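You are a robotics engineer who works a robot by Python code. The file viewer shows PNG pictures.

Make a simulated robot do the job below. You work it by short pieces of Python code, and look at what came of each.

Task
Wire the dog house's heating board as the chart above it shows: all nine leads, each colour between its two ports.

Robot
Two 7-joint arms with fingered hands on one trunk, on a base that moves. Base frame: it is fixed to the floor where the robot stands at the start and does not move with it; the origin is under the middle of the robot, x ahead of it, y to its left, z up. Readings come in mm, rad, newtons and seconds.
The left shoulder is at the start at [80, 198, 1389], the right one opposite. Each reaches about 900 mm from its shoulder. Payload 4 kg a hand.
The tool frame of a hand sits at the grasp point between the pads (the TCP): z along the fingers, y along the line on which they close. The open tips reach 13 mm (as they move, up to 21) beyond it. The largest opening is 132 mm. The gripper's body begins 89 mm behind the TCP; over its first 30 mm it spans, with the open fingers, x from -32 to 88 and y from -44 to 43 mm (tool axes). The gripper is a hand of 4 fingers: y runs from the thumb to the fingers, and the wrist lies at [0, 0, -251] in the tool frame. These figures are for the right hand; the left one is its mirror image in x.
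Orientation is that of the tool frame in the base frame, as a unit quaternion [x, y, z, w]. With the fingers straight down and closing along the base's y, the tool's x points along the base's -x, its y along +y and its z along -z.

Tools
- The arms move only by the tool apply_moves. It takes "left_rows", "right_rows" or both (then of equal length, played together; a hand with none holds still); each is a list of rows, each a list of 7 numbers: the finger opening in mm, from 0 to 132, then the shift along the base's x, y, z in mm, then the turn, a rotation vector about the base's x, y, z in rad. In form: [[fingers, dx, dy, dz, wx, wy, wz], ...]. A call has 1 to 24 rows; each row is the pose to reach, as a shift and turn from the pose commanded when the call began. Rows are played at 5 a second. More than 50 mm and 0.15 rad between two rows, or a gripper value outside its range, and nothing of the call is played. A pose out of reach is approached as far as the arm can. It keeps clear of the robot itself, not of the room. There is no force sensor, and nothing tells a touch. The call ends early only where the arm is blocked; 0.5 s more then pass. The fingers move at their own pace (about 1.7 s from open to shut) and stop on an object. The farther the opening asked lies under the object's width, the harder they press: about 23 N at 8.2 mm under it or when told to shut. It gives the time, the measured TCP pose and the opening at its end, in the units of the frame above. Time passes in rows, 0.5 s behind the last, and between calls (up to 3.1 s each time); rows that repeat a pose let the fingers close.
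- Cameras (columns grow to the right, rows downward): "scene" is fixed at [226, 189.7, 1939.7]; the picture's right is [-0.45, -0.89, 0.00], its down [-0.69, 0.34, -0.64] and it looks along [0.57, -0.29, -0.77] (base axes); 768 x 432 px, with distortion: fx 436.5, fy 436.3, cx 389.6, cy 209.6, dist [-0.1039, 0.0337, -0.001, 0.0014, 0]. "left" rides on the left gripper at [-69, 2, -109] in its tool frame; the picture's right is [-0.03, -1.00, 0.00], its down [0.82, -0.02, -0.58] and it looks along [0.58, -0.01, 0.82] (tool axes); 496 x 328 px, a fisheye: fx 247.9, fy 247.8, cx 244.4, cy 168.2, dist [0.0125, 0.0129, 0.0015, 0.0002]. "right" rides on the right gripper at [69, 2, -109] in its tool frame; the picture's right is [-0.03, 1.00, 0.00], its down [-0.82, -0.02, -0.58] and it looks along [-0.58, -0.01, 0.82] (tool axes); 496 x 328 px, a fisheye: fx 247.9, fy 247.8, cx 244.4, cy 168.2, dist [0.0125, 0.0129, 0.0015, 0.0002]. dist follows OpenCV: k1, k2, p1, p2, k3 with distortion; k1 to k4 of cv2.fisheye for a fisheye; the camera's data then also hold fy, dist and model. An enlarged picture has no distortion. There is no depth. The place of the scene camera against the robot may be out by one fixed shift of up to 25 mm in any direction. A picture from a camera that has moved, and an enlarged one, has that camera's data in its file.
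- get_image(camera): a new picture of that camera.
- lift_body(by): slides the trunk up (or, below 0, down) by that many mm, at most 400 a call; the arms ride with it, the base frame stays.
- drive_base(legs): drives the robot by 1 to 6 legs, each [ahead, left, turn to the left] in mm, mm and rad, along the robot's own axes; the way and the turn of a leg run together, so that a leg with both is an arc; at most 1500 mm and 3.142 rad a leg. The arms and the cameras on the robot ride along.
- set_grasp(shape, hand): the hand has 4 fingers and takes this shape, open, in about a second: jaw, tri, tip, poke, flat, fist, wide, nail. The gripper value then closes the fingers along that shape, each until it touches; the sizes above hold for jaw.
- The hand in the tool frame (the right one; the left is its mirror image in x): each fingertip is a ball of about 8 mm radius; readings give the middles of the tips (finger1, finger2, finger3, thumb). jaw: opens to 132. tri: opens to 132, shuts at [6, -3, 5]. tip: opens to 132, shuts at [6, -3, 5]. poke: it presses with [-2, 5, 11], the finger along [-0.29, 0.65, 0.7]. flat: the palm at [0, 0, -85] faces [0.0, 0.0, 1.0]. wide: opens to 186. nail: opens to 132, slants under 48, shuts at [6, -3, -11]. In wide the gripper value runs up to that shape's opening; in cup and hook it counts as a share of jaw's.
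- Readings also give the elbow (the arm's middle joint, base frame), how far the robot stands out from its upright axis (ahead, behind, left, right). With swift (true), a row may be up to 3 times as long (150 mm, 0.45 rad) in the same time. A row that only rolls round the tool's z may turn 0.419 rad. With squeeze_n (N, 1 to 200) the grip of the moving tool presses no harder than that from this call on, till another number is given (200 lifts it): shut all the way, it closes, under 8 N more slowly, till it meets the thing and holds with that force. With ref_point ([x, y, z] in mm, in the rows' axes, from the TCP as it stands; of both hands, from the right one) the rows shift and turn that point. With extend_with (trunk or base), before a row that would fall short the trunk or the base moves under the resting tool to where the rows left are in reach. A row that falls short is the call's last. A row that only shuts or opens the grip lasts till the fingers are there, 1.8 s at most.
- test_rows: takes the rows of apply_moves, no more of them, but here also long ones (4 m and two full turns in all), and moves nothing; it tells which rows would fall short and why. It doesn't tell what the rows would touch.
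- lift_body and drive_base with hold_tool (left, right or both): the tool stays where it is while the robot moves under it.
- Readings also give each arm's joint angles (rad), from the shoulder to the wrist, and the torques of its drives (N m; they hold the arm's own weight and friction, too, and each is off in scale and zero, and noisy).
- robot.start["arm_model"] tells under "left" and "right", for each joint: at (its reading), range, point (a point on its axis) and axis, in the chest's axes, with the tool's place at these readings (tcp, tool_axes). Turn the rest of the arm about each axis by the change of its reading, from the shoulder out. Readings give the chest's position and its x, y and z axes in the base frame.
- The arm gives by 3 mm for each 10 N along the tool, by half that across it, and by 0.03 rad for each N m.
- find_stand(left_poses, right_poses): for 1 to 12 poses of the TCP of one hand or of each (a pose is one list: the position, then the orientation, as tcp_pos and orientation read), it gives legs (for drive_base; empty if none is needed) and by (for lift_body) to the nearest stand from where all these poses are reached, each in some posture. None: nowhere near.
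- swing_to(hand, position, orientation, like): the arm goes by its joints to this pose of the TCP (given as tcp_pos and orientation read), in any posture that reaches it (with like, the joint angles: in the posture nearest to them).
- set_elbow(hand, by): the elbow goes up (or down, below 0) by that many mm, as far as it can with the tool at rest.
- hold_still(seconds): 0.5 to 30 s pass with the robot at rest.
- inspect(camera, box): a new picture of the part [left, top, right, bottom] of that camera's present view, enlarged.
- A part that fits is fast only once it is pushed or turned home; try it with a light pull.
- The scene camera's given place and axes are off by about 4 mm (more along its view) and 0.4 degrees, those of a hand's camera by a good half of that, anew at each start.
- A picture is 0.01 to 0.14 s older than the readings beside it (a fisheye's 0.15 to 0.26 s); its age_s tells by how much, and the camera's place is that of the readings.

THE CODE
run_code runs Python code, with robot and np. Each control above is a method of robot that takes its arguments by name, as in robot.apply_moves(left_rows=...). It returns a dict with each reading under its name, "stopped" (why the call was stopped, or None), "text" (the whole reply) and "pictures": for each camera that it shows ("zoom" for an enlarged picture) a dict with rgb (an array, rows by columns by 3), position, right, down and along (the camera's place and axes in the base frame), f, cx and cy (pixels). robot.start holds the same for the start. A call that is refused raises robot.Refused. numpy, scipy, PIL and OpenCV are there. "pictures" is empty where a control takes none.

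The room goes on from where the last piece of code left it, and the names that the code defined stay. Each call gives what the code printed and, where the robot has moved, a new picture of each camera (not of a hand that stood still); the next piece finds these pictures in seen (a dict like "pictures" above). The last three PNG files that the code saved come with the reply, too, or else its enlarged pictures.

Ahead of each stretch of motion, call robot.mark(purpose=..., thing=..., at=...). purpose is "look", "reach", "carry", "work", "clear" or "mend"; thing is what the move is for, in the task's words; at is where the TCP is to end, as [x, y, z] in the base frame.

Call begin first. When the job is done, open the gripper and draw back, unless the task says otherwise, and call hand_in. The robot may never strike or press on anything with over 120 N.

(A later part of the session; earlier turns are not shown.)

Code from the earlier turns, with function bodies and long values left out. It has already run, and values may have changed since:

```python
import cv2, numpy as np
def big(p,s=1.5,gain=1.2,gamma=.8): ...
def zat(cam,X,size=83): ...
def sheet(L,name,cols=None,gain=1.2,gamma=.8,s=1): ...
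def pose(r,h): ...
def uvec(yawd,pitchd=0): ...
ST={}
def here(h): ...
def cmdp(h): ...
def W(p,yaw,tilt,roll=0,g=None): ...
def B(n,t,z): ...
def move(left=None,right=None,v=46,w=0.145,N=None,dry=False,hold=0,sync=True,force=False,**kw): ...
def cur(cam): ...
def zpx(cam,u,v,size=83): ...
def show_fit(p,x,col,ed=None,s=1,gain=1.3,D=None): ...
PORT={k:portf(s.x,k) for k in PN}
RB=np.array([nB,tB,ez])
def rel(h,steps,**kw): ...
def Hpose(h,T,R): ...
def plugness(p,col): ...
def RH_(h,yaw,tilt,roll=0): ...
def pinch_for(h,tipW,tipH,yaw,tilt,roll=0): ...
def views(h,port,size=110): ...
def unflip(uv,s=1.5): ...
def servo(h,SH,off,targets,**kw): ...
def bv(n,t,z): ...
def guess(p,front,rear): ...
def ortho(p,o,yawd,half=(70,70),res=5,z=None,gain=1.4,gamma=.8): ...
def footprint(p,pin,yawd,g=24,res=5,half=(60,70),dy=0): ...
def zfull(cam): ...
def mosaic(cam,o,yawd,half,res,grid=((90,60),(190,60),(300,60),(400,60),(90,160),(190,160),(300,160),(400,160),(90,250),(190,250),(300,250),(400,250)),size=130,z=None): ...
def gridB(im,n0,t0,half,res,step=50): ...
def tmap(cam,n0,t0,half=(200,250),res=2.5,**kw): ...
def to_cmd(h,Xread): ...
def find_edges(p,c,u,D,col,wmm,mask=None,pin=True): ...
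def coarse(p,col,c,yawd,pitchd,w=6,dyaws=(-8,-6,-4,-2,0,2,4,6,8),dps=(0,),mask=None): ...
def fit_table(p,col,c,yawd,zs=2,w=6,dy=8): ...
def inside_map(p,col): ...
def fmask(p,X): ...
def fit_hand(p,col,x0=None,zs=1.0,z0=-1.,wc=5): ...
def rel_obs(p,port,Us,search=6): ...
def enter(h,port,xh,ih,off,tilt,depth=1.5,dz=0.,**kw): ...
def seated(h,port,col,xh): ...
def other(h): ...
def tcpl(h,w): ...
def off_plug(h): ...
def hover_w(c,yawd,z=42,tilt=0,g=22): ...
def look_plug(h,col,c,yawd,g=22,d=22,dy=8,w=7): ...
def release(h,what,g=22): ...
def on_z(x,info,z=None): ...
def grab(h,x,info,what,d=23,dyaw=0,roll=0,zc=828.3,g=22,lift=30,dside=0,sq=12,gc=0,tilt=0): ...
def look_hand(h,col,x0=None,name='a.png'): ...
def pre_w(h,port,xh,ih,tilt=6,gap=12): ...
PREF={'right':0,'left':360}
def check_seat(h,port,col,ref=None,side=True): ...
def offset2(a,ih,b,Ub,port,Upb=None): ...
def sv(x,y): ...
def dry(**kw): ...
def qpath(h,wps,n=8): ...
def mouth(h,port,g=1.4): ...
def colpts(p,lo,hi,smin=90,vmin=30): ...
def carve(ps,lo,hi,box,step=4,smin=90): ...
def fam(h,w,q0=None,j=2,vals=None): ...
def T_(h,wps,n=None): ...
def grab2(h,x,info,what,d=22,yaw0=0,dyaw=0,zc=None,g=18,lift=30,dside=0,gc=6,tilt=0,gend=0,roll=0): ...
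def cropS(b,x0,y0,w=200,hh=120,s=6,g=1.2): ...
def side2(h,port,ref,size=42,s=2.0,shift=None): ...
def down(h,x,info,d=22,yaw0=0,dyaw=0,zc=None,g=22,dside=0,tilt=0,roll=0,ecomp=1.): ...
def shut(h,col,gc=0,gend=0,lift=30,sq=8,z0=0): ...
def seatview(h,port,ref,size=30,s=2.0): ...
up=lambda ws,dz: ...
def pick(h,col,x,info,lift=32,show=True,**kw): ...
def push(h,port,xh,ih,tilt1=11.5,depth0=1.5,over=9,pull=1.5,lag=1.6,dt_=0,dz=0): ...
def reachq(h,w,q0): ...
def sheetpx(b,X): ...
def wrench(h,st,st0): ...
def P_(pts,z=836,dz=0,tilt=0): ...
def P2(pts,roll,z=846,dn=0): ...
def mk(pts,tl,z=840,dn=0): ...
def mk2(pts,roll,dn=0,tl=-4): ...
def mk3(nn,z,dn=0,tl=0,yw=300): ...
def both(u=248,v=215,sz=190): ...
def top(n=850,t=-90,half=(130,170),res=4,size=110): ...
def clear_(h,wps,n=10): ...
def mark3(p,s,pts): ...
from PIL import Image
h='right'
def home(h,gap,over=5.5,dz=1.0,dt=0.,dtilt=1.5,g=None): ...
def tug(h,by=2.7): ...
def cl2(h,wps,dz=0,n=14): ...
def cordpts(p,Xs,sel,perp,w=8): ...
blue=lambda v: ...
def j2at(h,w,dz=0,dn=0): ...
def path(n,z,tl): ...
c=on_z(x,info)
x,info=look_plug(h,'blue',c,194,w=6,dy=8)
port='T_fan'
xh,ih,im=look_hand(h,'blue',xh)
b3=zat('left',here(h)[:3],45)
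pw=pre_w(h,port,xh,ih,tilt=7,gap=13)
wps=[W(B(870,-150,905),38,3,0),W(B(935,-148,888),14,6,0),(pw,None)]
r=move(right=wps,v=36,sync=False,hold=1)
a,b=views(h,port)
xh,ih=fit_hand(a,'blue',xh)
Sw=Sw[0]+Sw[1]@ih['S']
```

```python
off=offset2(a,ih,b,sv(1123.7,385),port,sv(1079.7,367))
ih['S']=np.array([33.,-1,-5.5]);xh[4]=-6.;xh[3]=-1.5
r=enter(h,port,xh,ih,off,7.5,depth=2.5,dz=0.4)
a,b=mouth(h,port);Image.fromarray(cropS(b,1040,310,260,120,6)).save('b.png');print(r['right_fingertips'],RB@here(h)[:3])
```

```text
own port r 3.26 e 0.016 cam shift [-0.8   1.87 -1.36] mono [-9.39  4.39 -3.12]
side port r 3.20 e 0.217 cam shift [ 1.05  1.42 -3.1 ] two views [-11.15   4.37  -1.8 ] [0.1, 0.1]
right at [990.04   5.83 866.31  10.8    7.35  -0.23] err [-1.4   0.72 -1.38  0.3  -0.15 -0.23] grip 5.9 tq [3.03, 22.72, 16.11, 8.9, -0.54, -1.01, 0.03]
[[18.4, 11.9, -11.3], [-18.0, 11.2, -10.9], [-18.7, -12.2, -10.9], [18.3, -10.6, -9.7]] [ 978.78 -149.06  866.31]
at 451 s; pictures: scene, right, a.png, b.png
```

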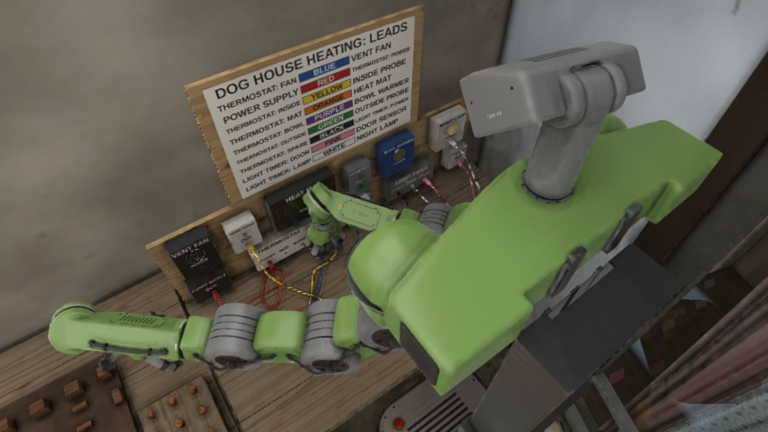

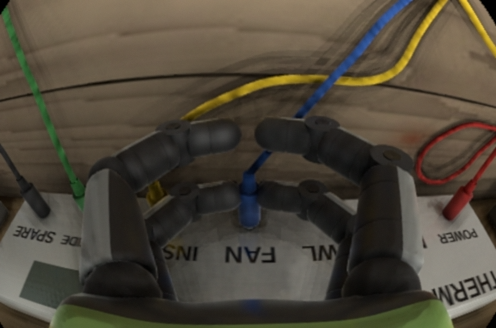

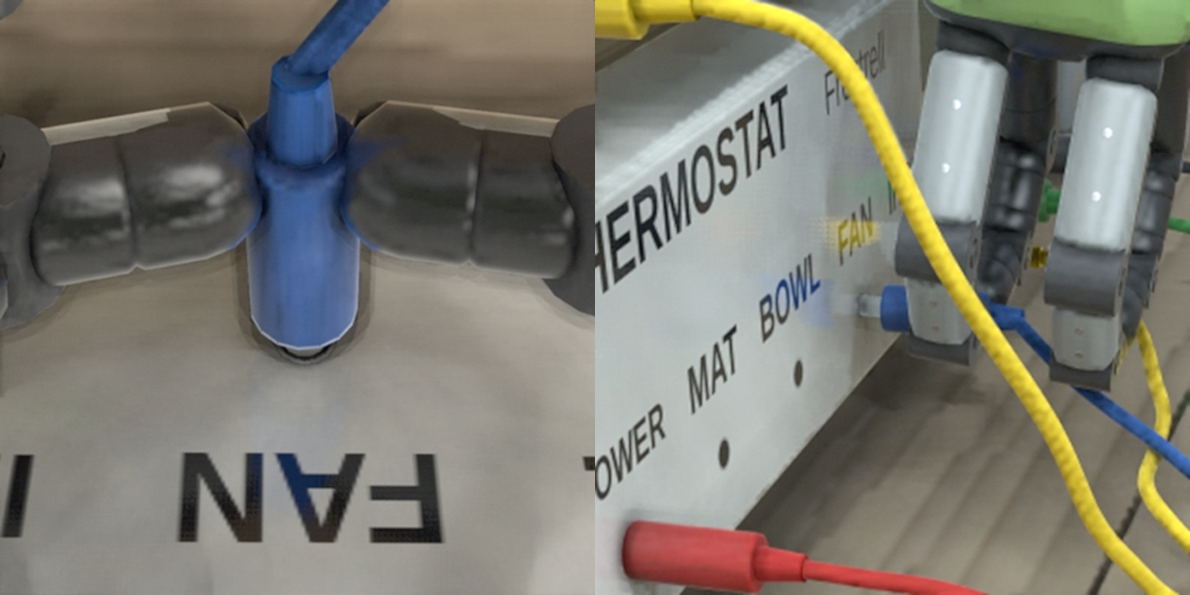

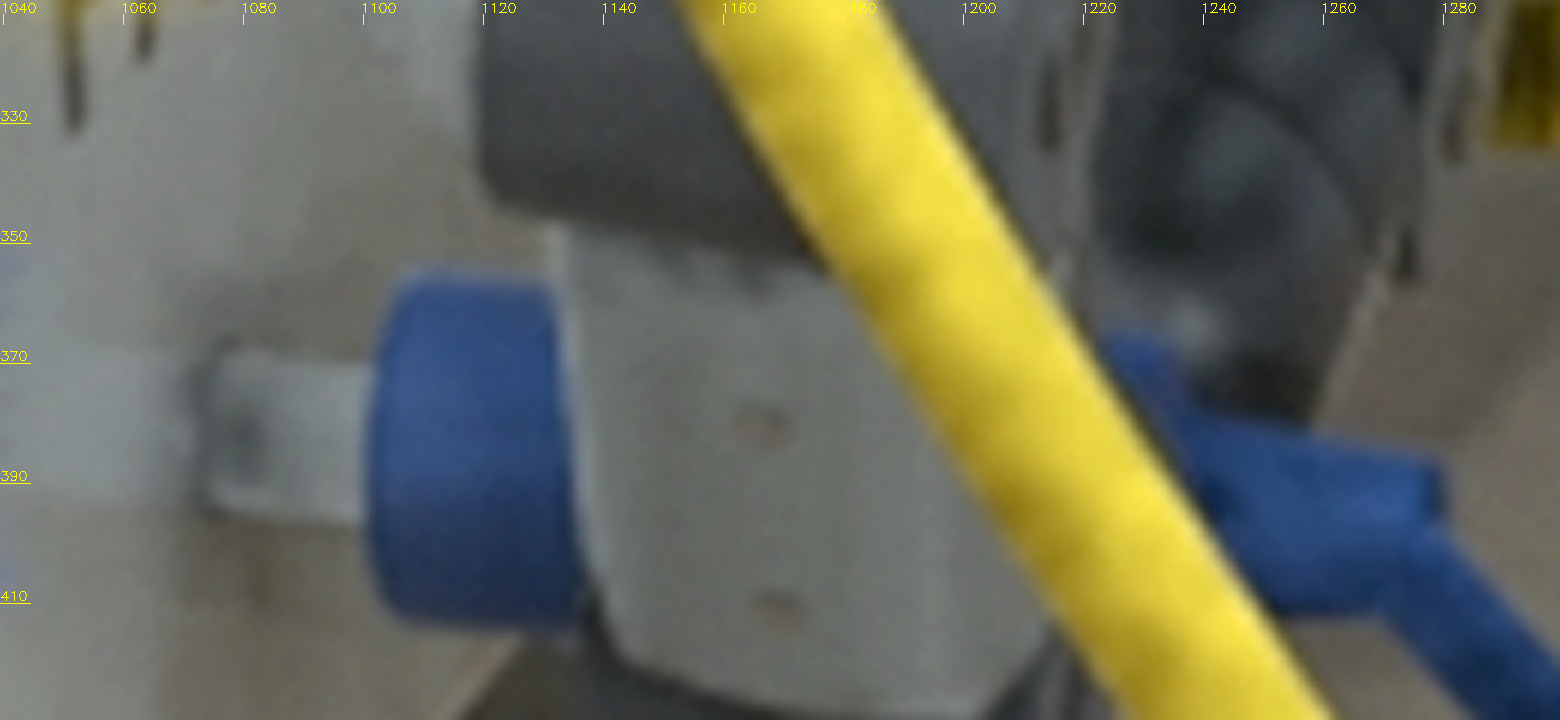

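```python
st0=dict(ST);r=home(h,6.7,g=0,dz=1.0,dtilt=1.5)
a,b=mouth(h,port);Image.fromarray(cropS(b,1040,310,260,120,6)).save('b.png');print(r['right_fingertips'],RB@here(h)[:3],wrench(h,ST,st0))
```

```text
right at [1001.1     8.06  867.04   10.93    8.86   -0.04] err [-2.39  1.03 -1.65  0.43 -0.14 -0.04] grip 0.2 tq [3.3, 23.95, 17.24, 9.71, -0.7, -1.21, 0.06]
[[17.5, 5.3, -10.6], [-18.2, 12.4, -10.4], [-17.6, -11.0, -10.0], [18.3, -5.2, -10.5]] [ 990.04 -148.59  867.04] (array([ 0.51, -0.23,  2.  ]), array([-0.  , -0.11,  0.03,  0.02,  0.01, -0.  ,  0.03]))
at 453 s; pictures: scene, right, a.png, b.png
```

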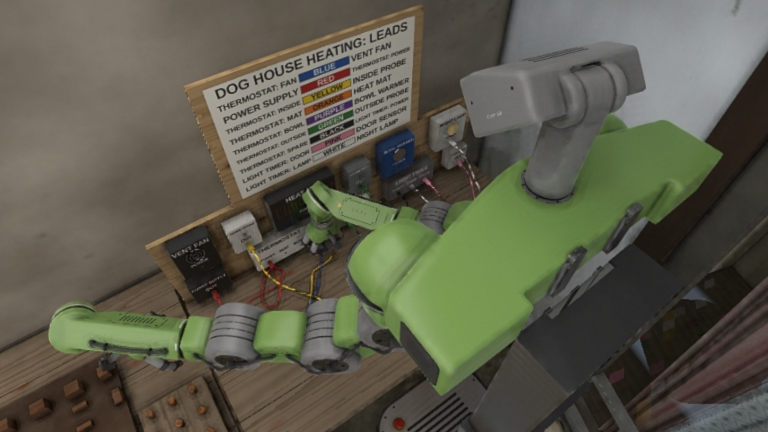

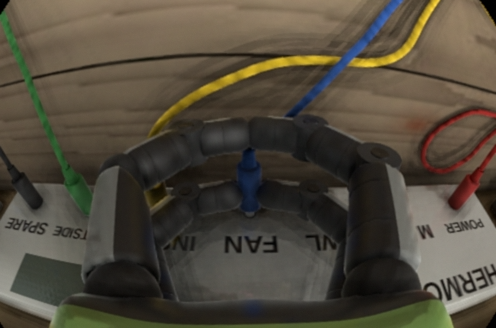

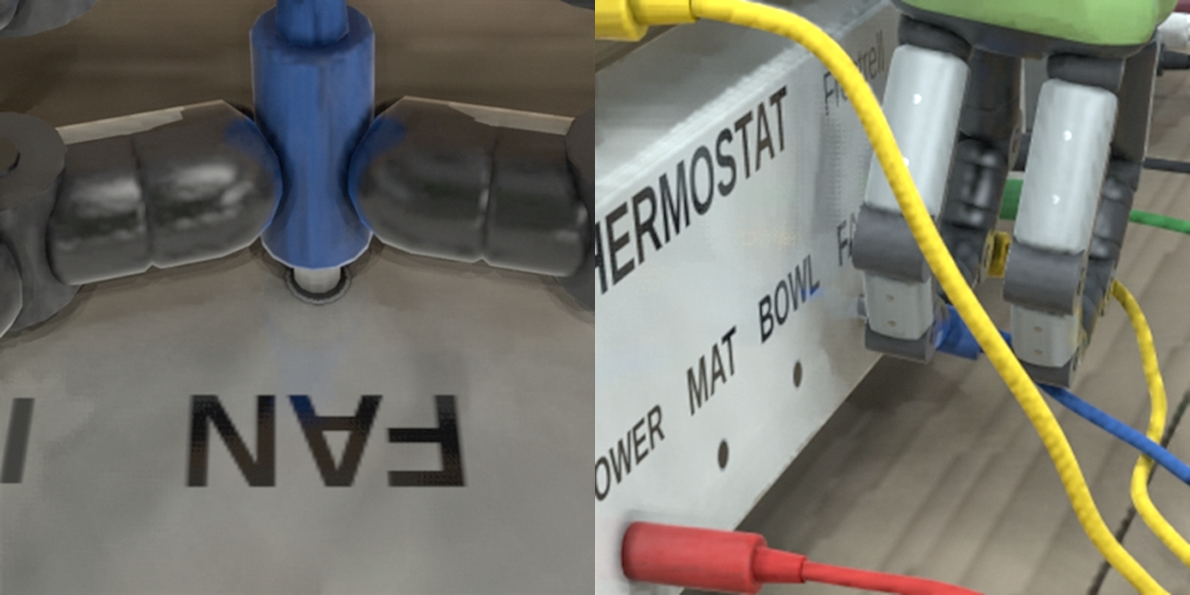

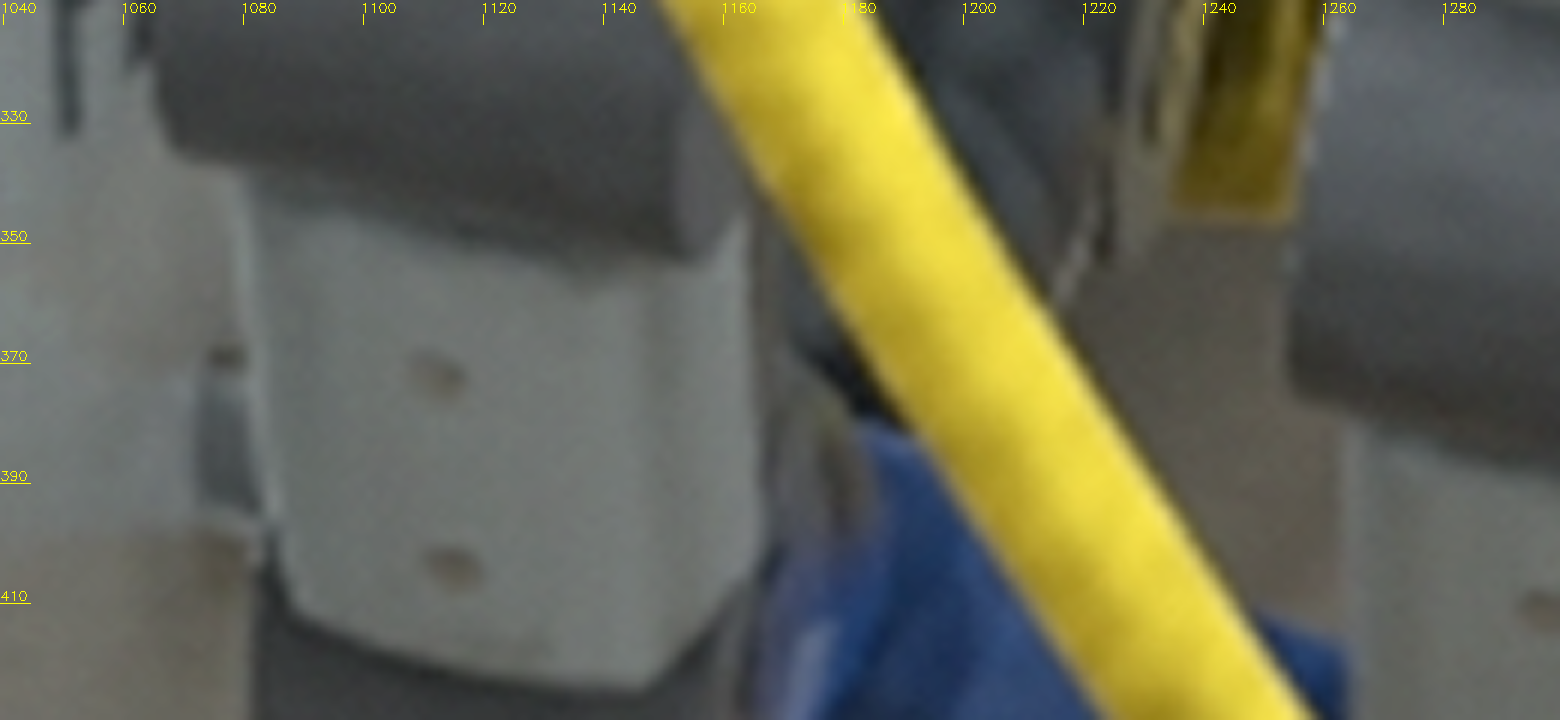

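```python
robot.mark(purpose='mend',thing='blue plug in THERMOSTAT: FAN',at=tcpl(h,cmdp(h)+np.r_[bv(4,0,4),0,0,0]))
r=rel(h,[(0,bv(-1,0,1.8),[0,0,0]),(0,bv(-.5,0,3.4),[0,0,0]),(0,bv(1.5,0,3.6),[0,.5,0]),(0,bv(3.5,0,3.6),[0,1,0])])
a,b=mouth(h,port);Image.fromarray(cropS(b,1040,310,260,120,6)).save('b.png');print(r['right_fingertips'],RB@here(h)[:3],wrench(h,ST,st0))
```

```text
right at [1002.44    6.76  868.44   10.84    9.58    0.13] err [-4.5  -0.81 -3.85  0.34 -0.42  0.13] grip 0.2 tq [4.57, 26.93, 20.62, 12.01, -1.3, -2.04, 0.03]
[[18.4, 5.0, -10.0], [-17.7, 11.2, -11.3], [-17.6, -11.0, -10.0], [18.0, -3.4, -11.3]] [ 991.17 -150.08  868.44] (array([ 3.51, -0.69,  6.5 ]), array([ 0.13, -0.95,  0.36,  0.12,  0.01, -0.  , -0.01]))
at 454 s; pictures: scene, a.png, b.png
```

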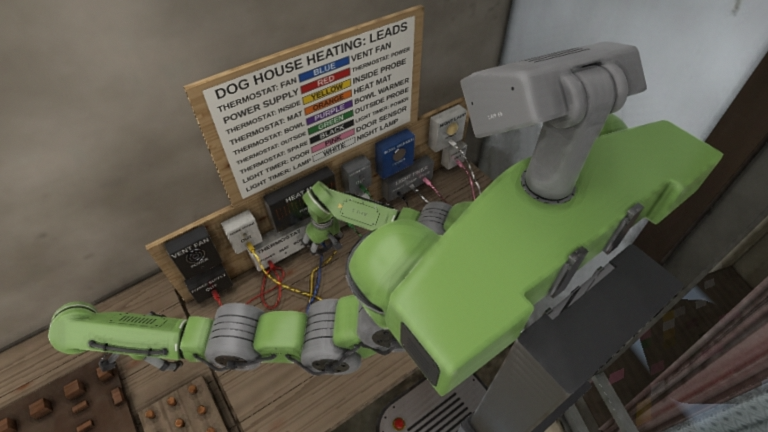

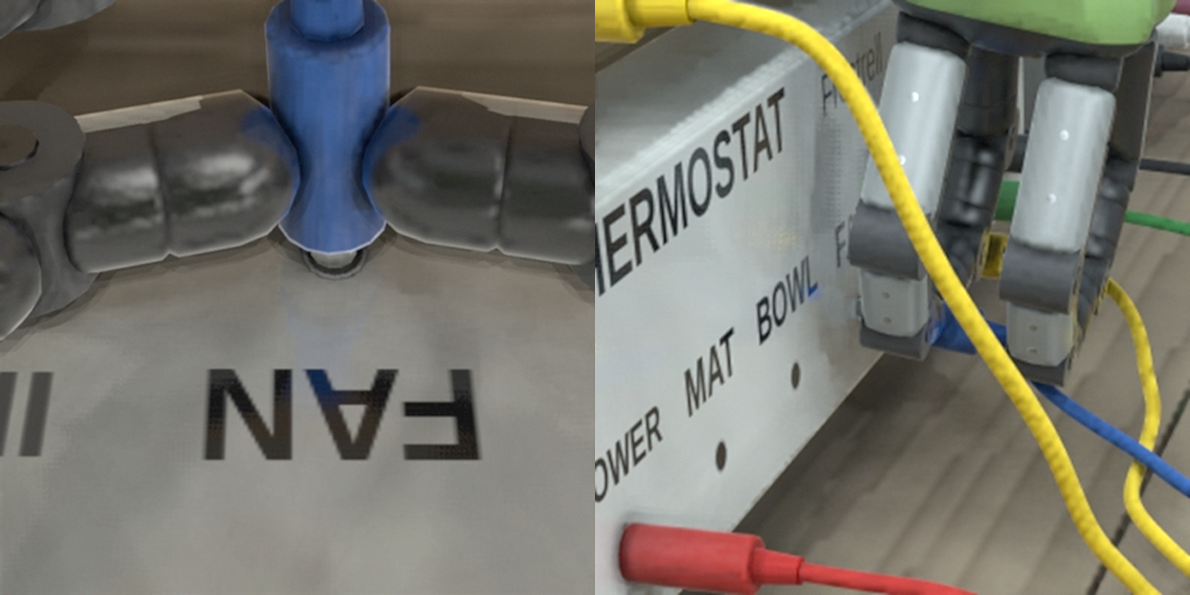

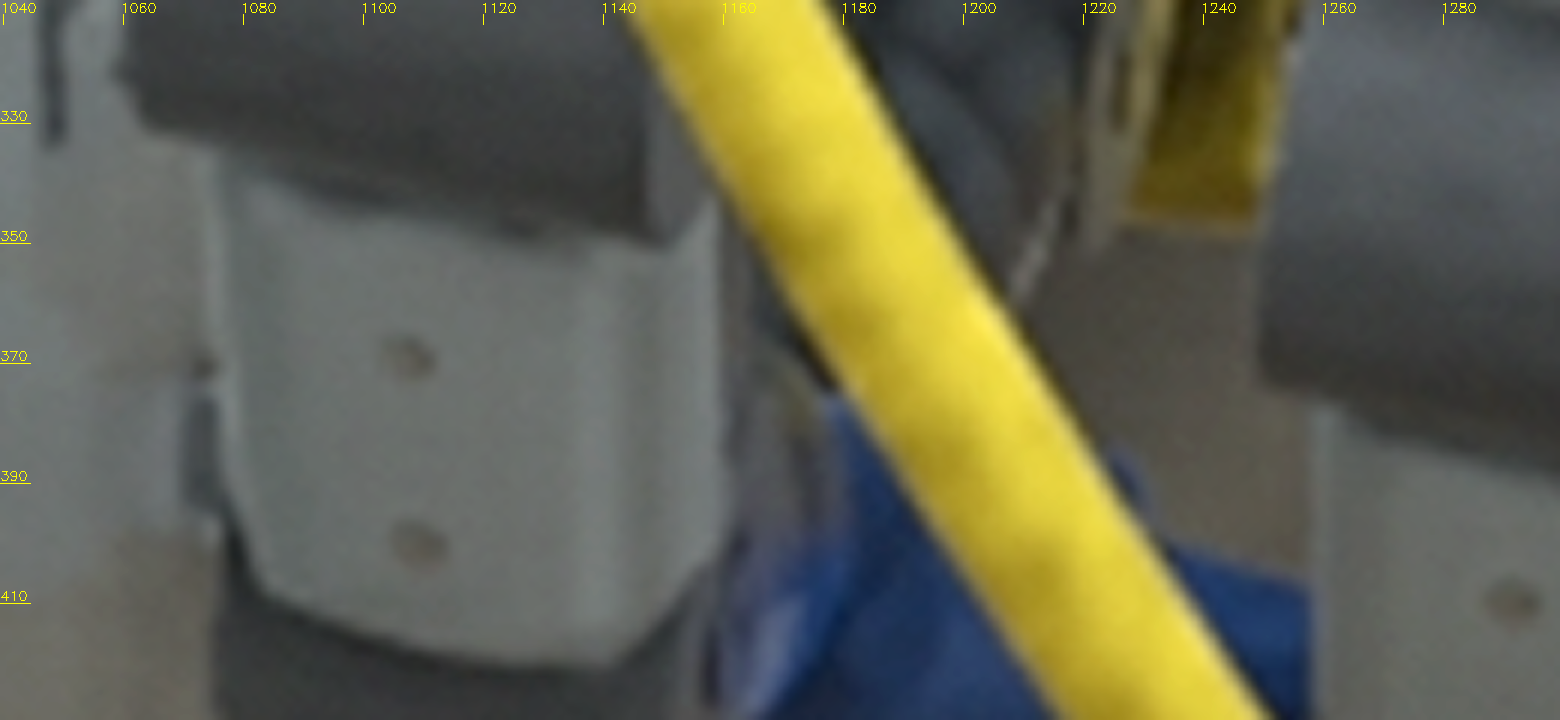

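```python
r=rel(h,[(0,bv(-2.5,.7,-3.5),[0,-1,0]),(0,bv(-1.5,.9,-5.2),[0,-1.8,0]),(0,bv(.5,.9,-5.2),[0,-1.5,0]),(0,bv(2.2,.9,-5.0),[0,-1.2,0])])
a,b=mouth(h,port);Image.fromarray(cropS(b,1040,310,260,120,6)).save('b.png');print(r['right_fingertips'],RB@here(h)[:3],wrench(h,ST,st0))
```

```text
right at [1002.74    8.26  866.21   10.59    8.75   -0.  ] err [-6.23 -0.54 -1.08  0.09 -0.05 -0.  ] grip 0.2 tq [5.7, 25.71, 18.99, 11.13, -1.3, -2.67, -0.02]
[[18.4, 5.0, -10.0], [-17.7, 11.2, -11.3], [-18.5, -11.2, -10.7], [18.0, -3.4, -11.3]] [ 991.7  -148.64  866.21] (array([ 8.14,  0.99, -0.06]), array([ 0.77, -0.68,  0.17,  0.24,  0.06,  0.01, -0.04]))
at 456 s; pictures: scene, a.png, b.png
```

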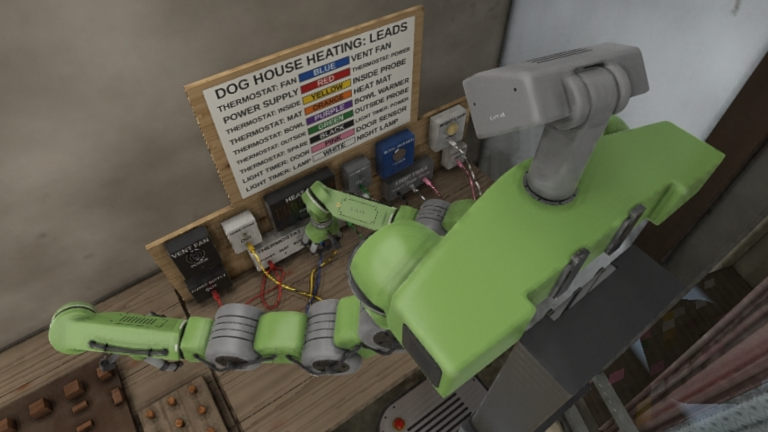

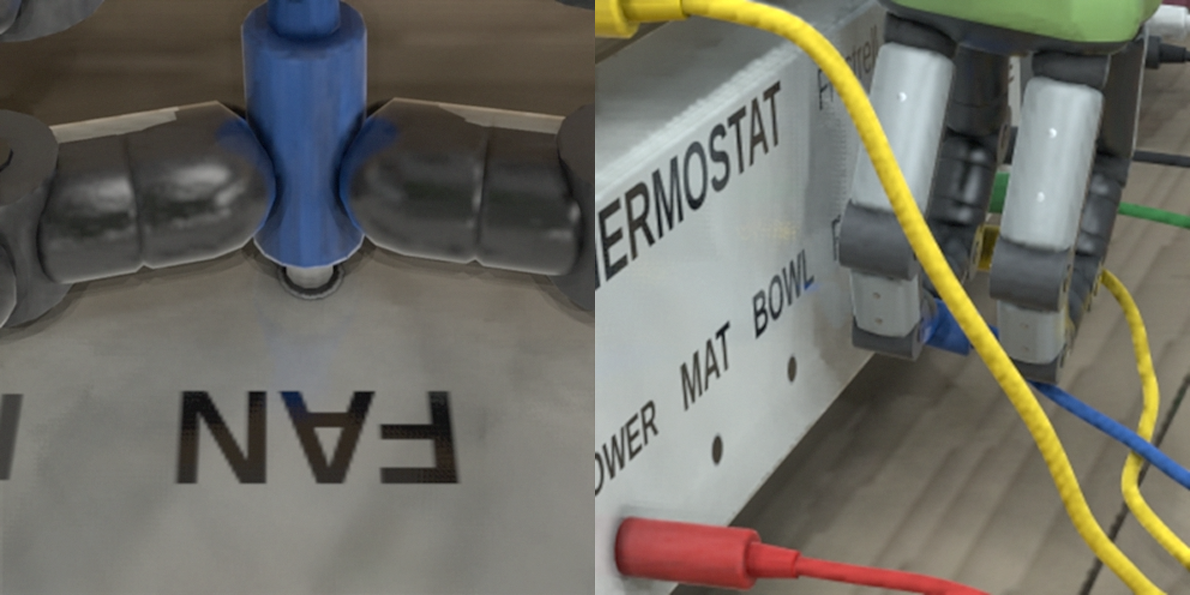

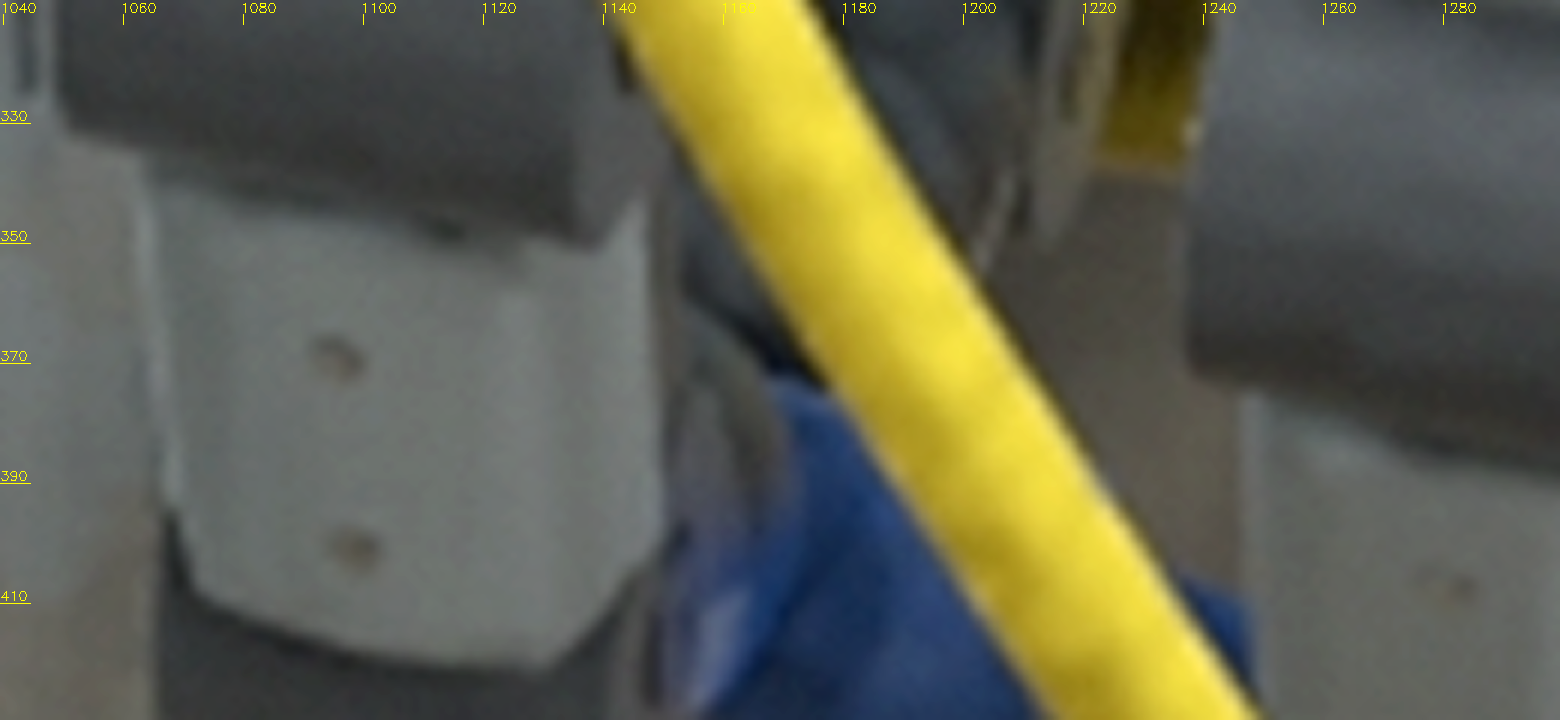

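```python
r=rel(h,[(0,bv(-4.5,0,0)),(6,bv(-4.5,0,0)),(6,bv(-4.2,0,1.8),[0,.5,0]),(6,bv(-3.5,0,3.4),[0,1,0]),(6,bv(-1.5,0,3.6),[0,1.3,0]),(6,bv(0.3,0,3.6),[0,1.5,0])],squeeze_n=12)
a,b=mouth(h,port);Image.fromarray(cropS(b,1040,310,260,140,6)).save('b.png');print(r['right_fingertips'],RB@here(h)[:3],wrench(h,ST,st0))
```

```text
right at [1009.15    8.98  869.45   10.56   10.33   -0.38] err [-0.12  0.12 -1.45  0.07  0.03 -0.38] grip 6.3 tq [2.01, 21.3, 15.25, 8.49, -0.39, -0.64, 0.02]
[[18.1, 12.0, -9.8], [-17.7, 11.9, -10.2], [-18.3, -11.8, -10.6], [18.3, -10.4, -11.0]] [ 998.14 -148.94  869.45] (array([-1.74, -0.15, -0.43]), array([-0.58, -0.4 , -0.09,  0.15, -0.05, -0.  , -0.01]))
at 458 s; pictures: scene, right, a.png, b.png
```

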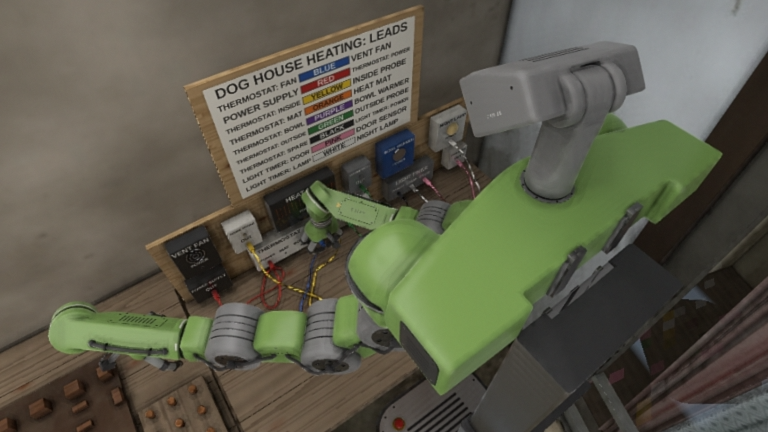

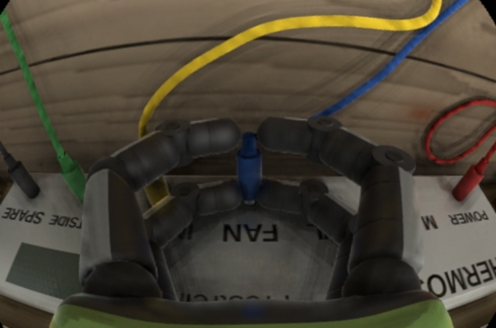

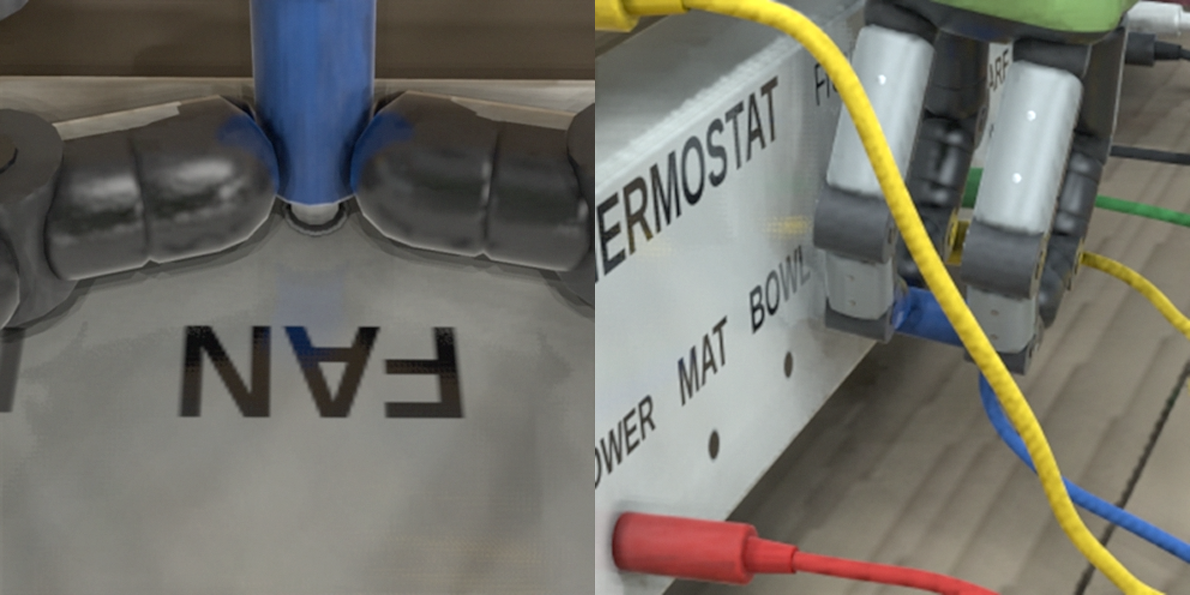

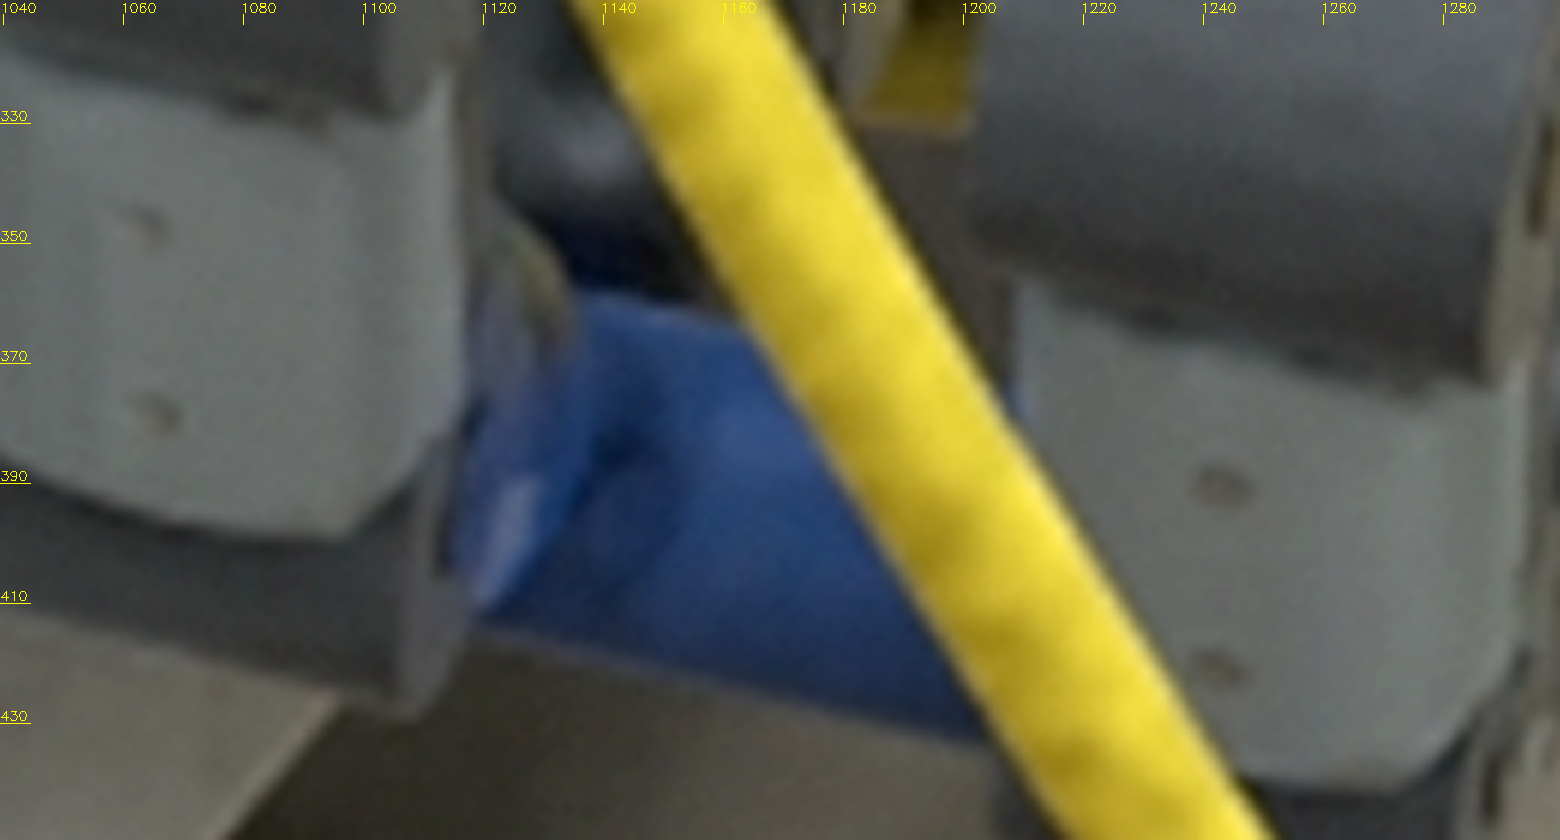

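```python
cur('right');cur('left')
sheet([big(zpx('right',400,50,170),1.6,1.3),big(zpx('right',250,170,120),1.6,1.4)],'a.png')
b3=zat('left',B(900,-100,850),90);Image.fromarray(big(b3,2.4,1.2)[::-1,::-1]).save('b.png')
```

```text
at 458 s; pictures: a.png, b.png
```

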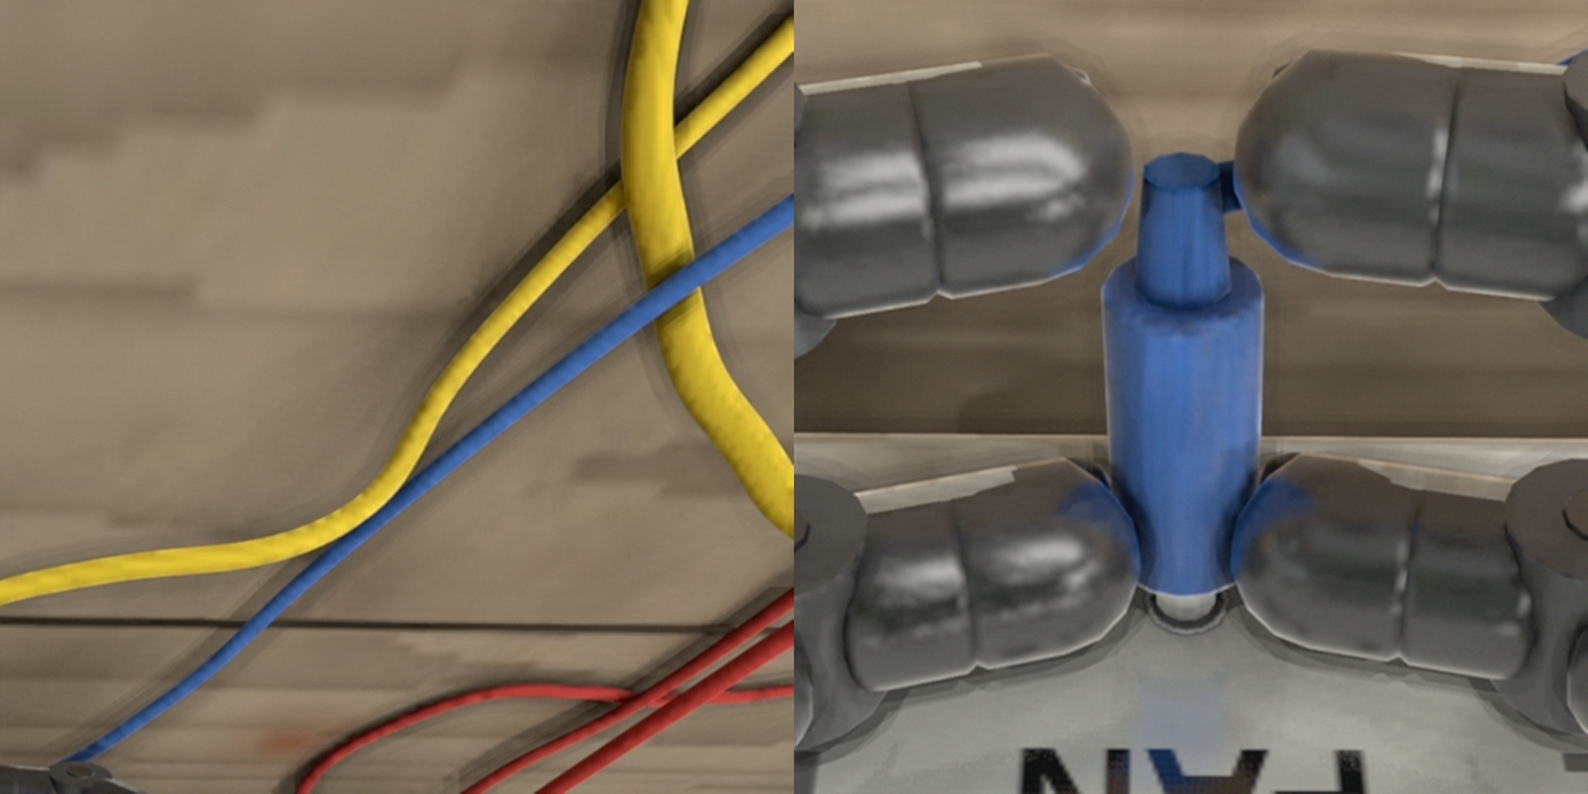

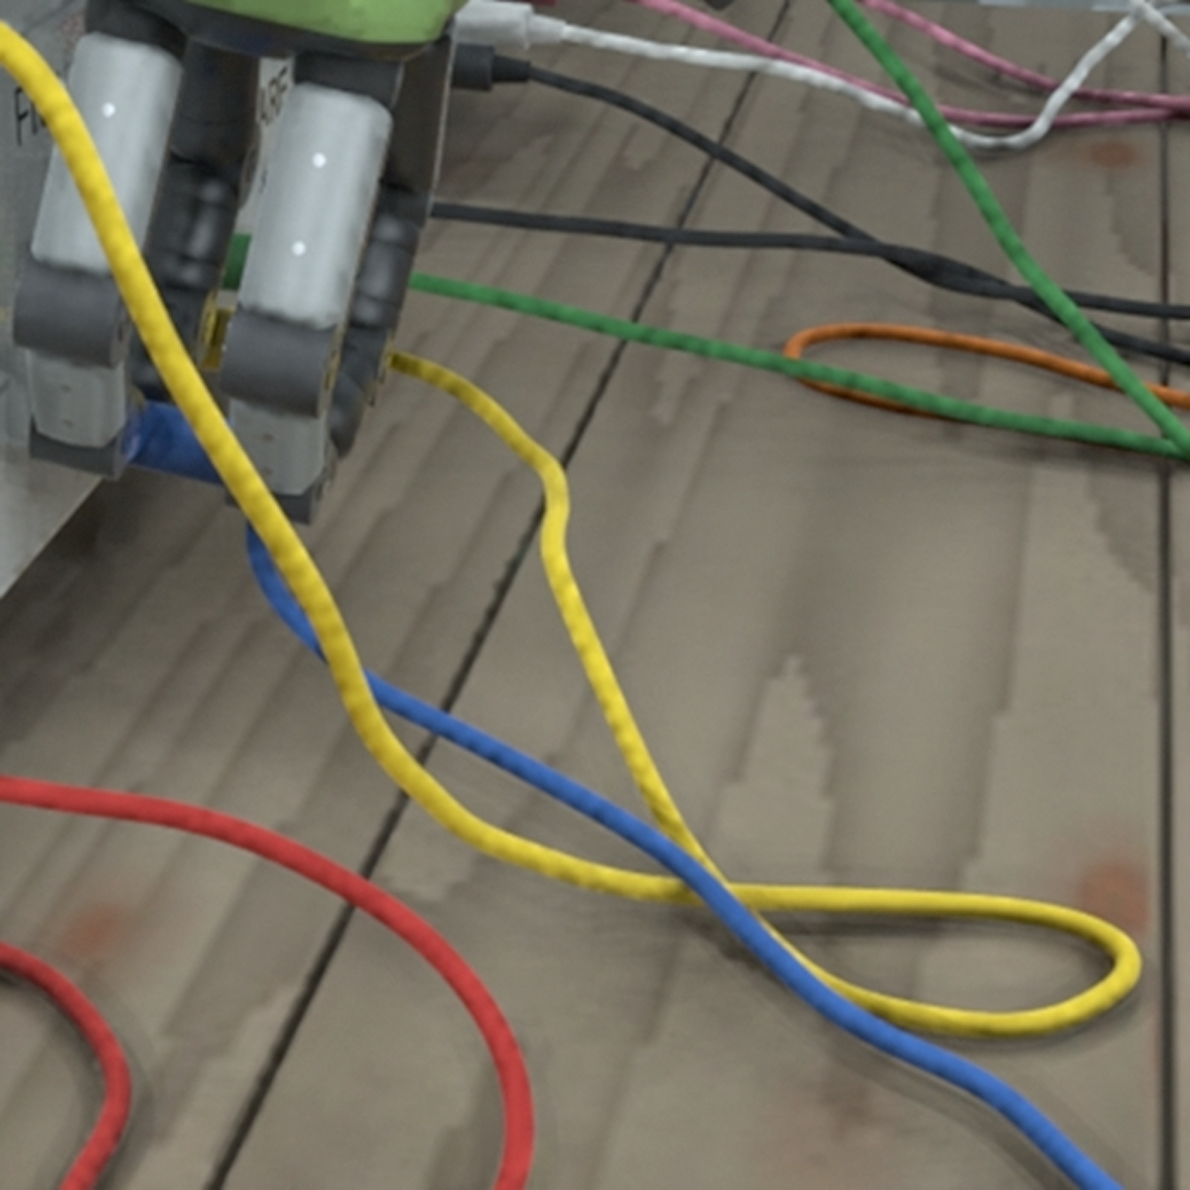

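```python
robot.mark(purpose='mend',thing='blue plug: set down to grip it farther back',at=tcpl(h,W(B(842,-186,830),9,-5)[0]))
r=rel(h,[(2,bv(-.5,0,0)),(2,bv(-.5,0,0)),(2,bv(-5,0,0)),(2,bv(-14,0,3))],squeeze_n=18);print(r['right_fingertips'])
cur('right');b3=zat('left',here(h)[:3],35);sheet([big(zpx('right',250,170,120),1.5,1.4),np.ascontiguousarray(big(b3,1.5,1.2)[::-1,::-1])],'a.png')
cur('right');Image.fromarray(big(zat('right',PORT[port],30),1.5,1.4)).save('b.png')
```

```text
right at [994.55   6.48 874.05  10.56  10.33  -0.38] err [-0.89 -0.19  0.15  0.07  0.03 -0.38] grip 0.2 tq [0.46, 19.8, 14.77, 8.19, -0.08, -0.22, 0.03]
[[17.5, 3.7, -11.7], [-18.8, 11.1, -11.2], [-18.3, -11.8, -10.6], [18.9, -4.8, -12.6]]
at 460 s; pictures: scene, right, a.png, b.png
```

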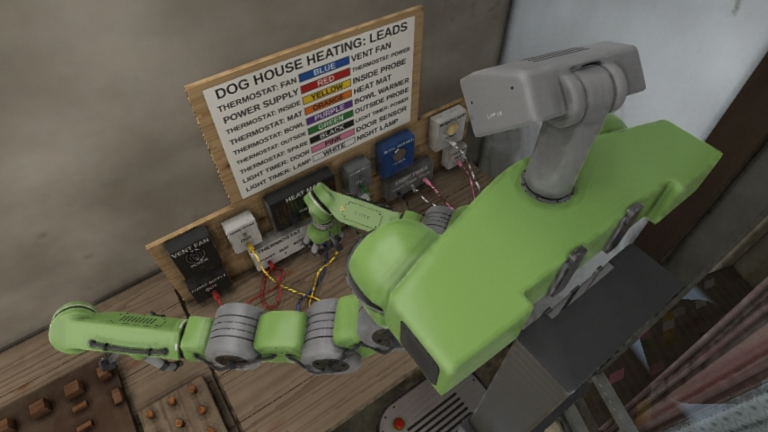

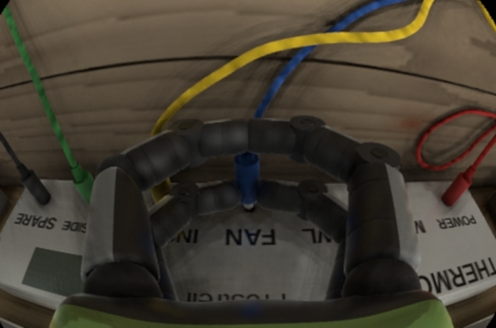

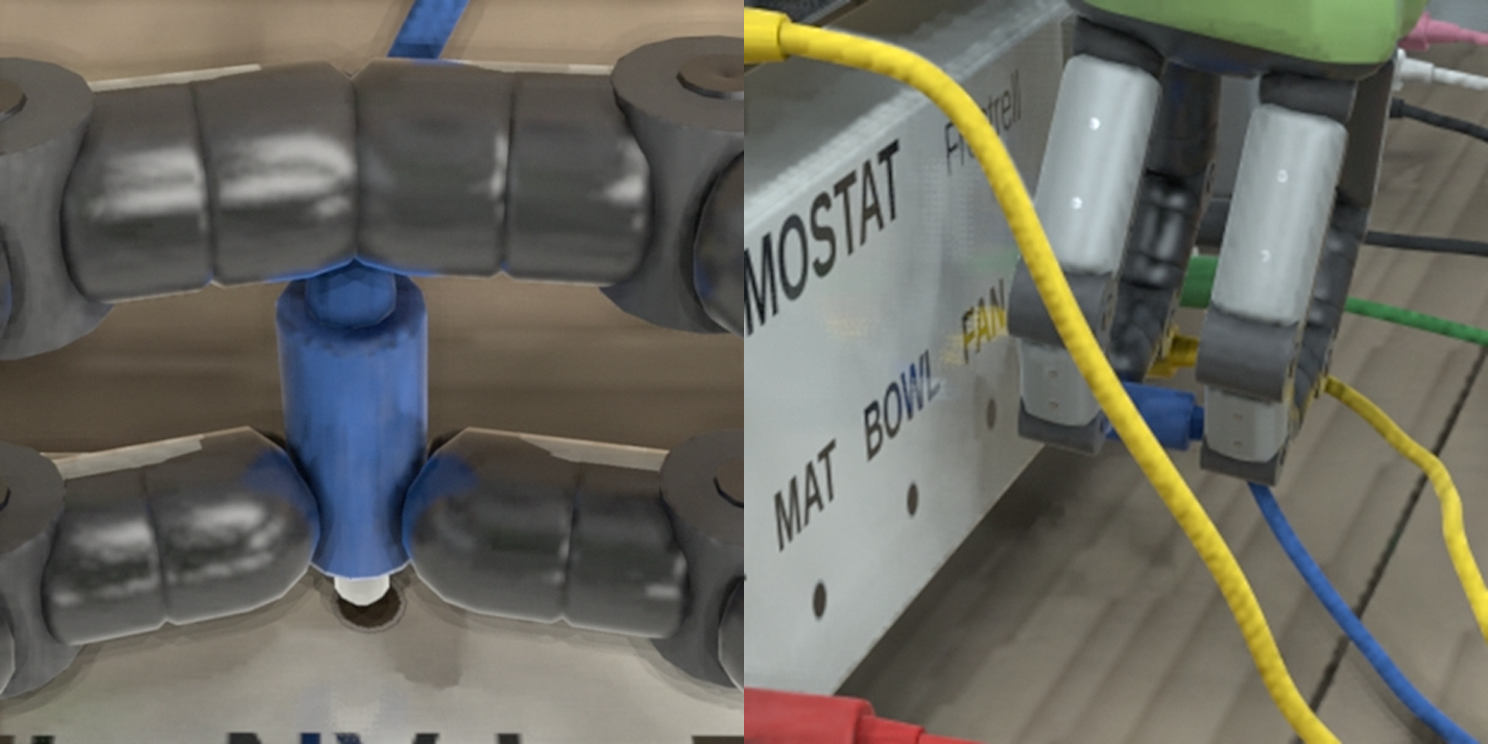

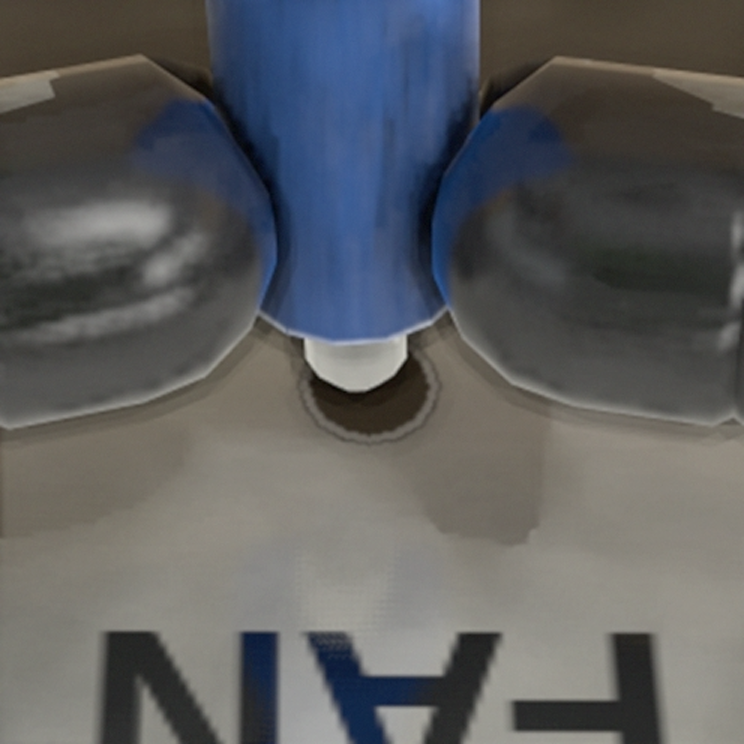

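```python
wps=[W(B(950,-152,898),10,8,0),W(B(890,-175,898),10,2,0),W(B(850,-190,862),10,-2,0),W(B(846,-190,831),10,-3,0)]
print(T_(h,wps))
r=move(right=wps,v=34,sync=False);print(r['stopped'])
cur('right');b3=zat('left',here(h)[:3],45);sheet([big(zpx('right',250,150,220),1.5,1.4),np.ascontiguousarray(big(b3,1.5,1.2)[::-1,::-1])],'a.png')
```

```text
every row is in reach
right n 8 at [866.29 -53.78 832.85  10.22  -2.67  -0.22] err [ 0.99  1.59  1.85  0.22  0.33 -0.22] grip 0.0
None
at 462 s; pictures: scene, right, a.png
```

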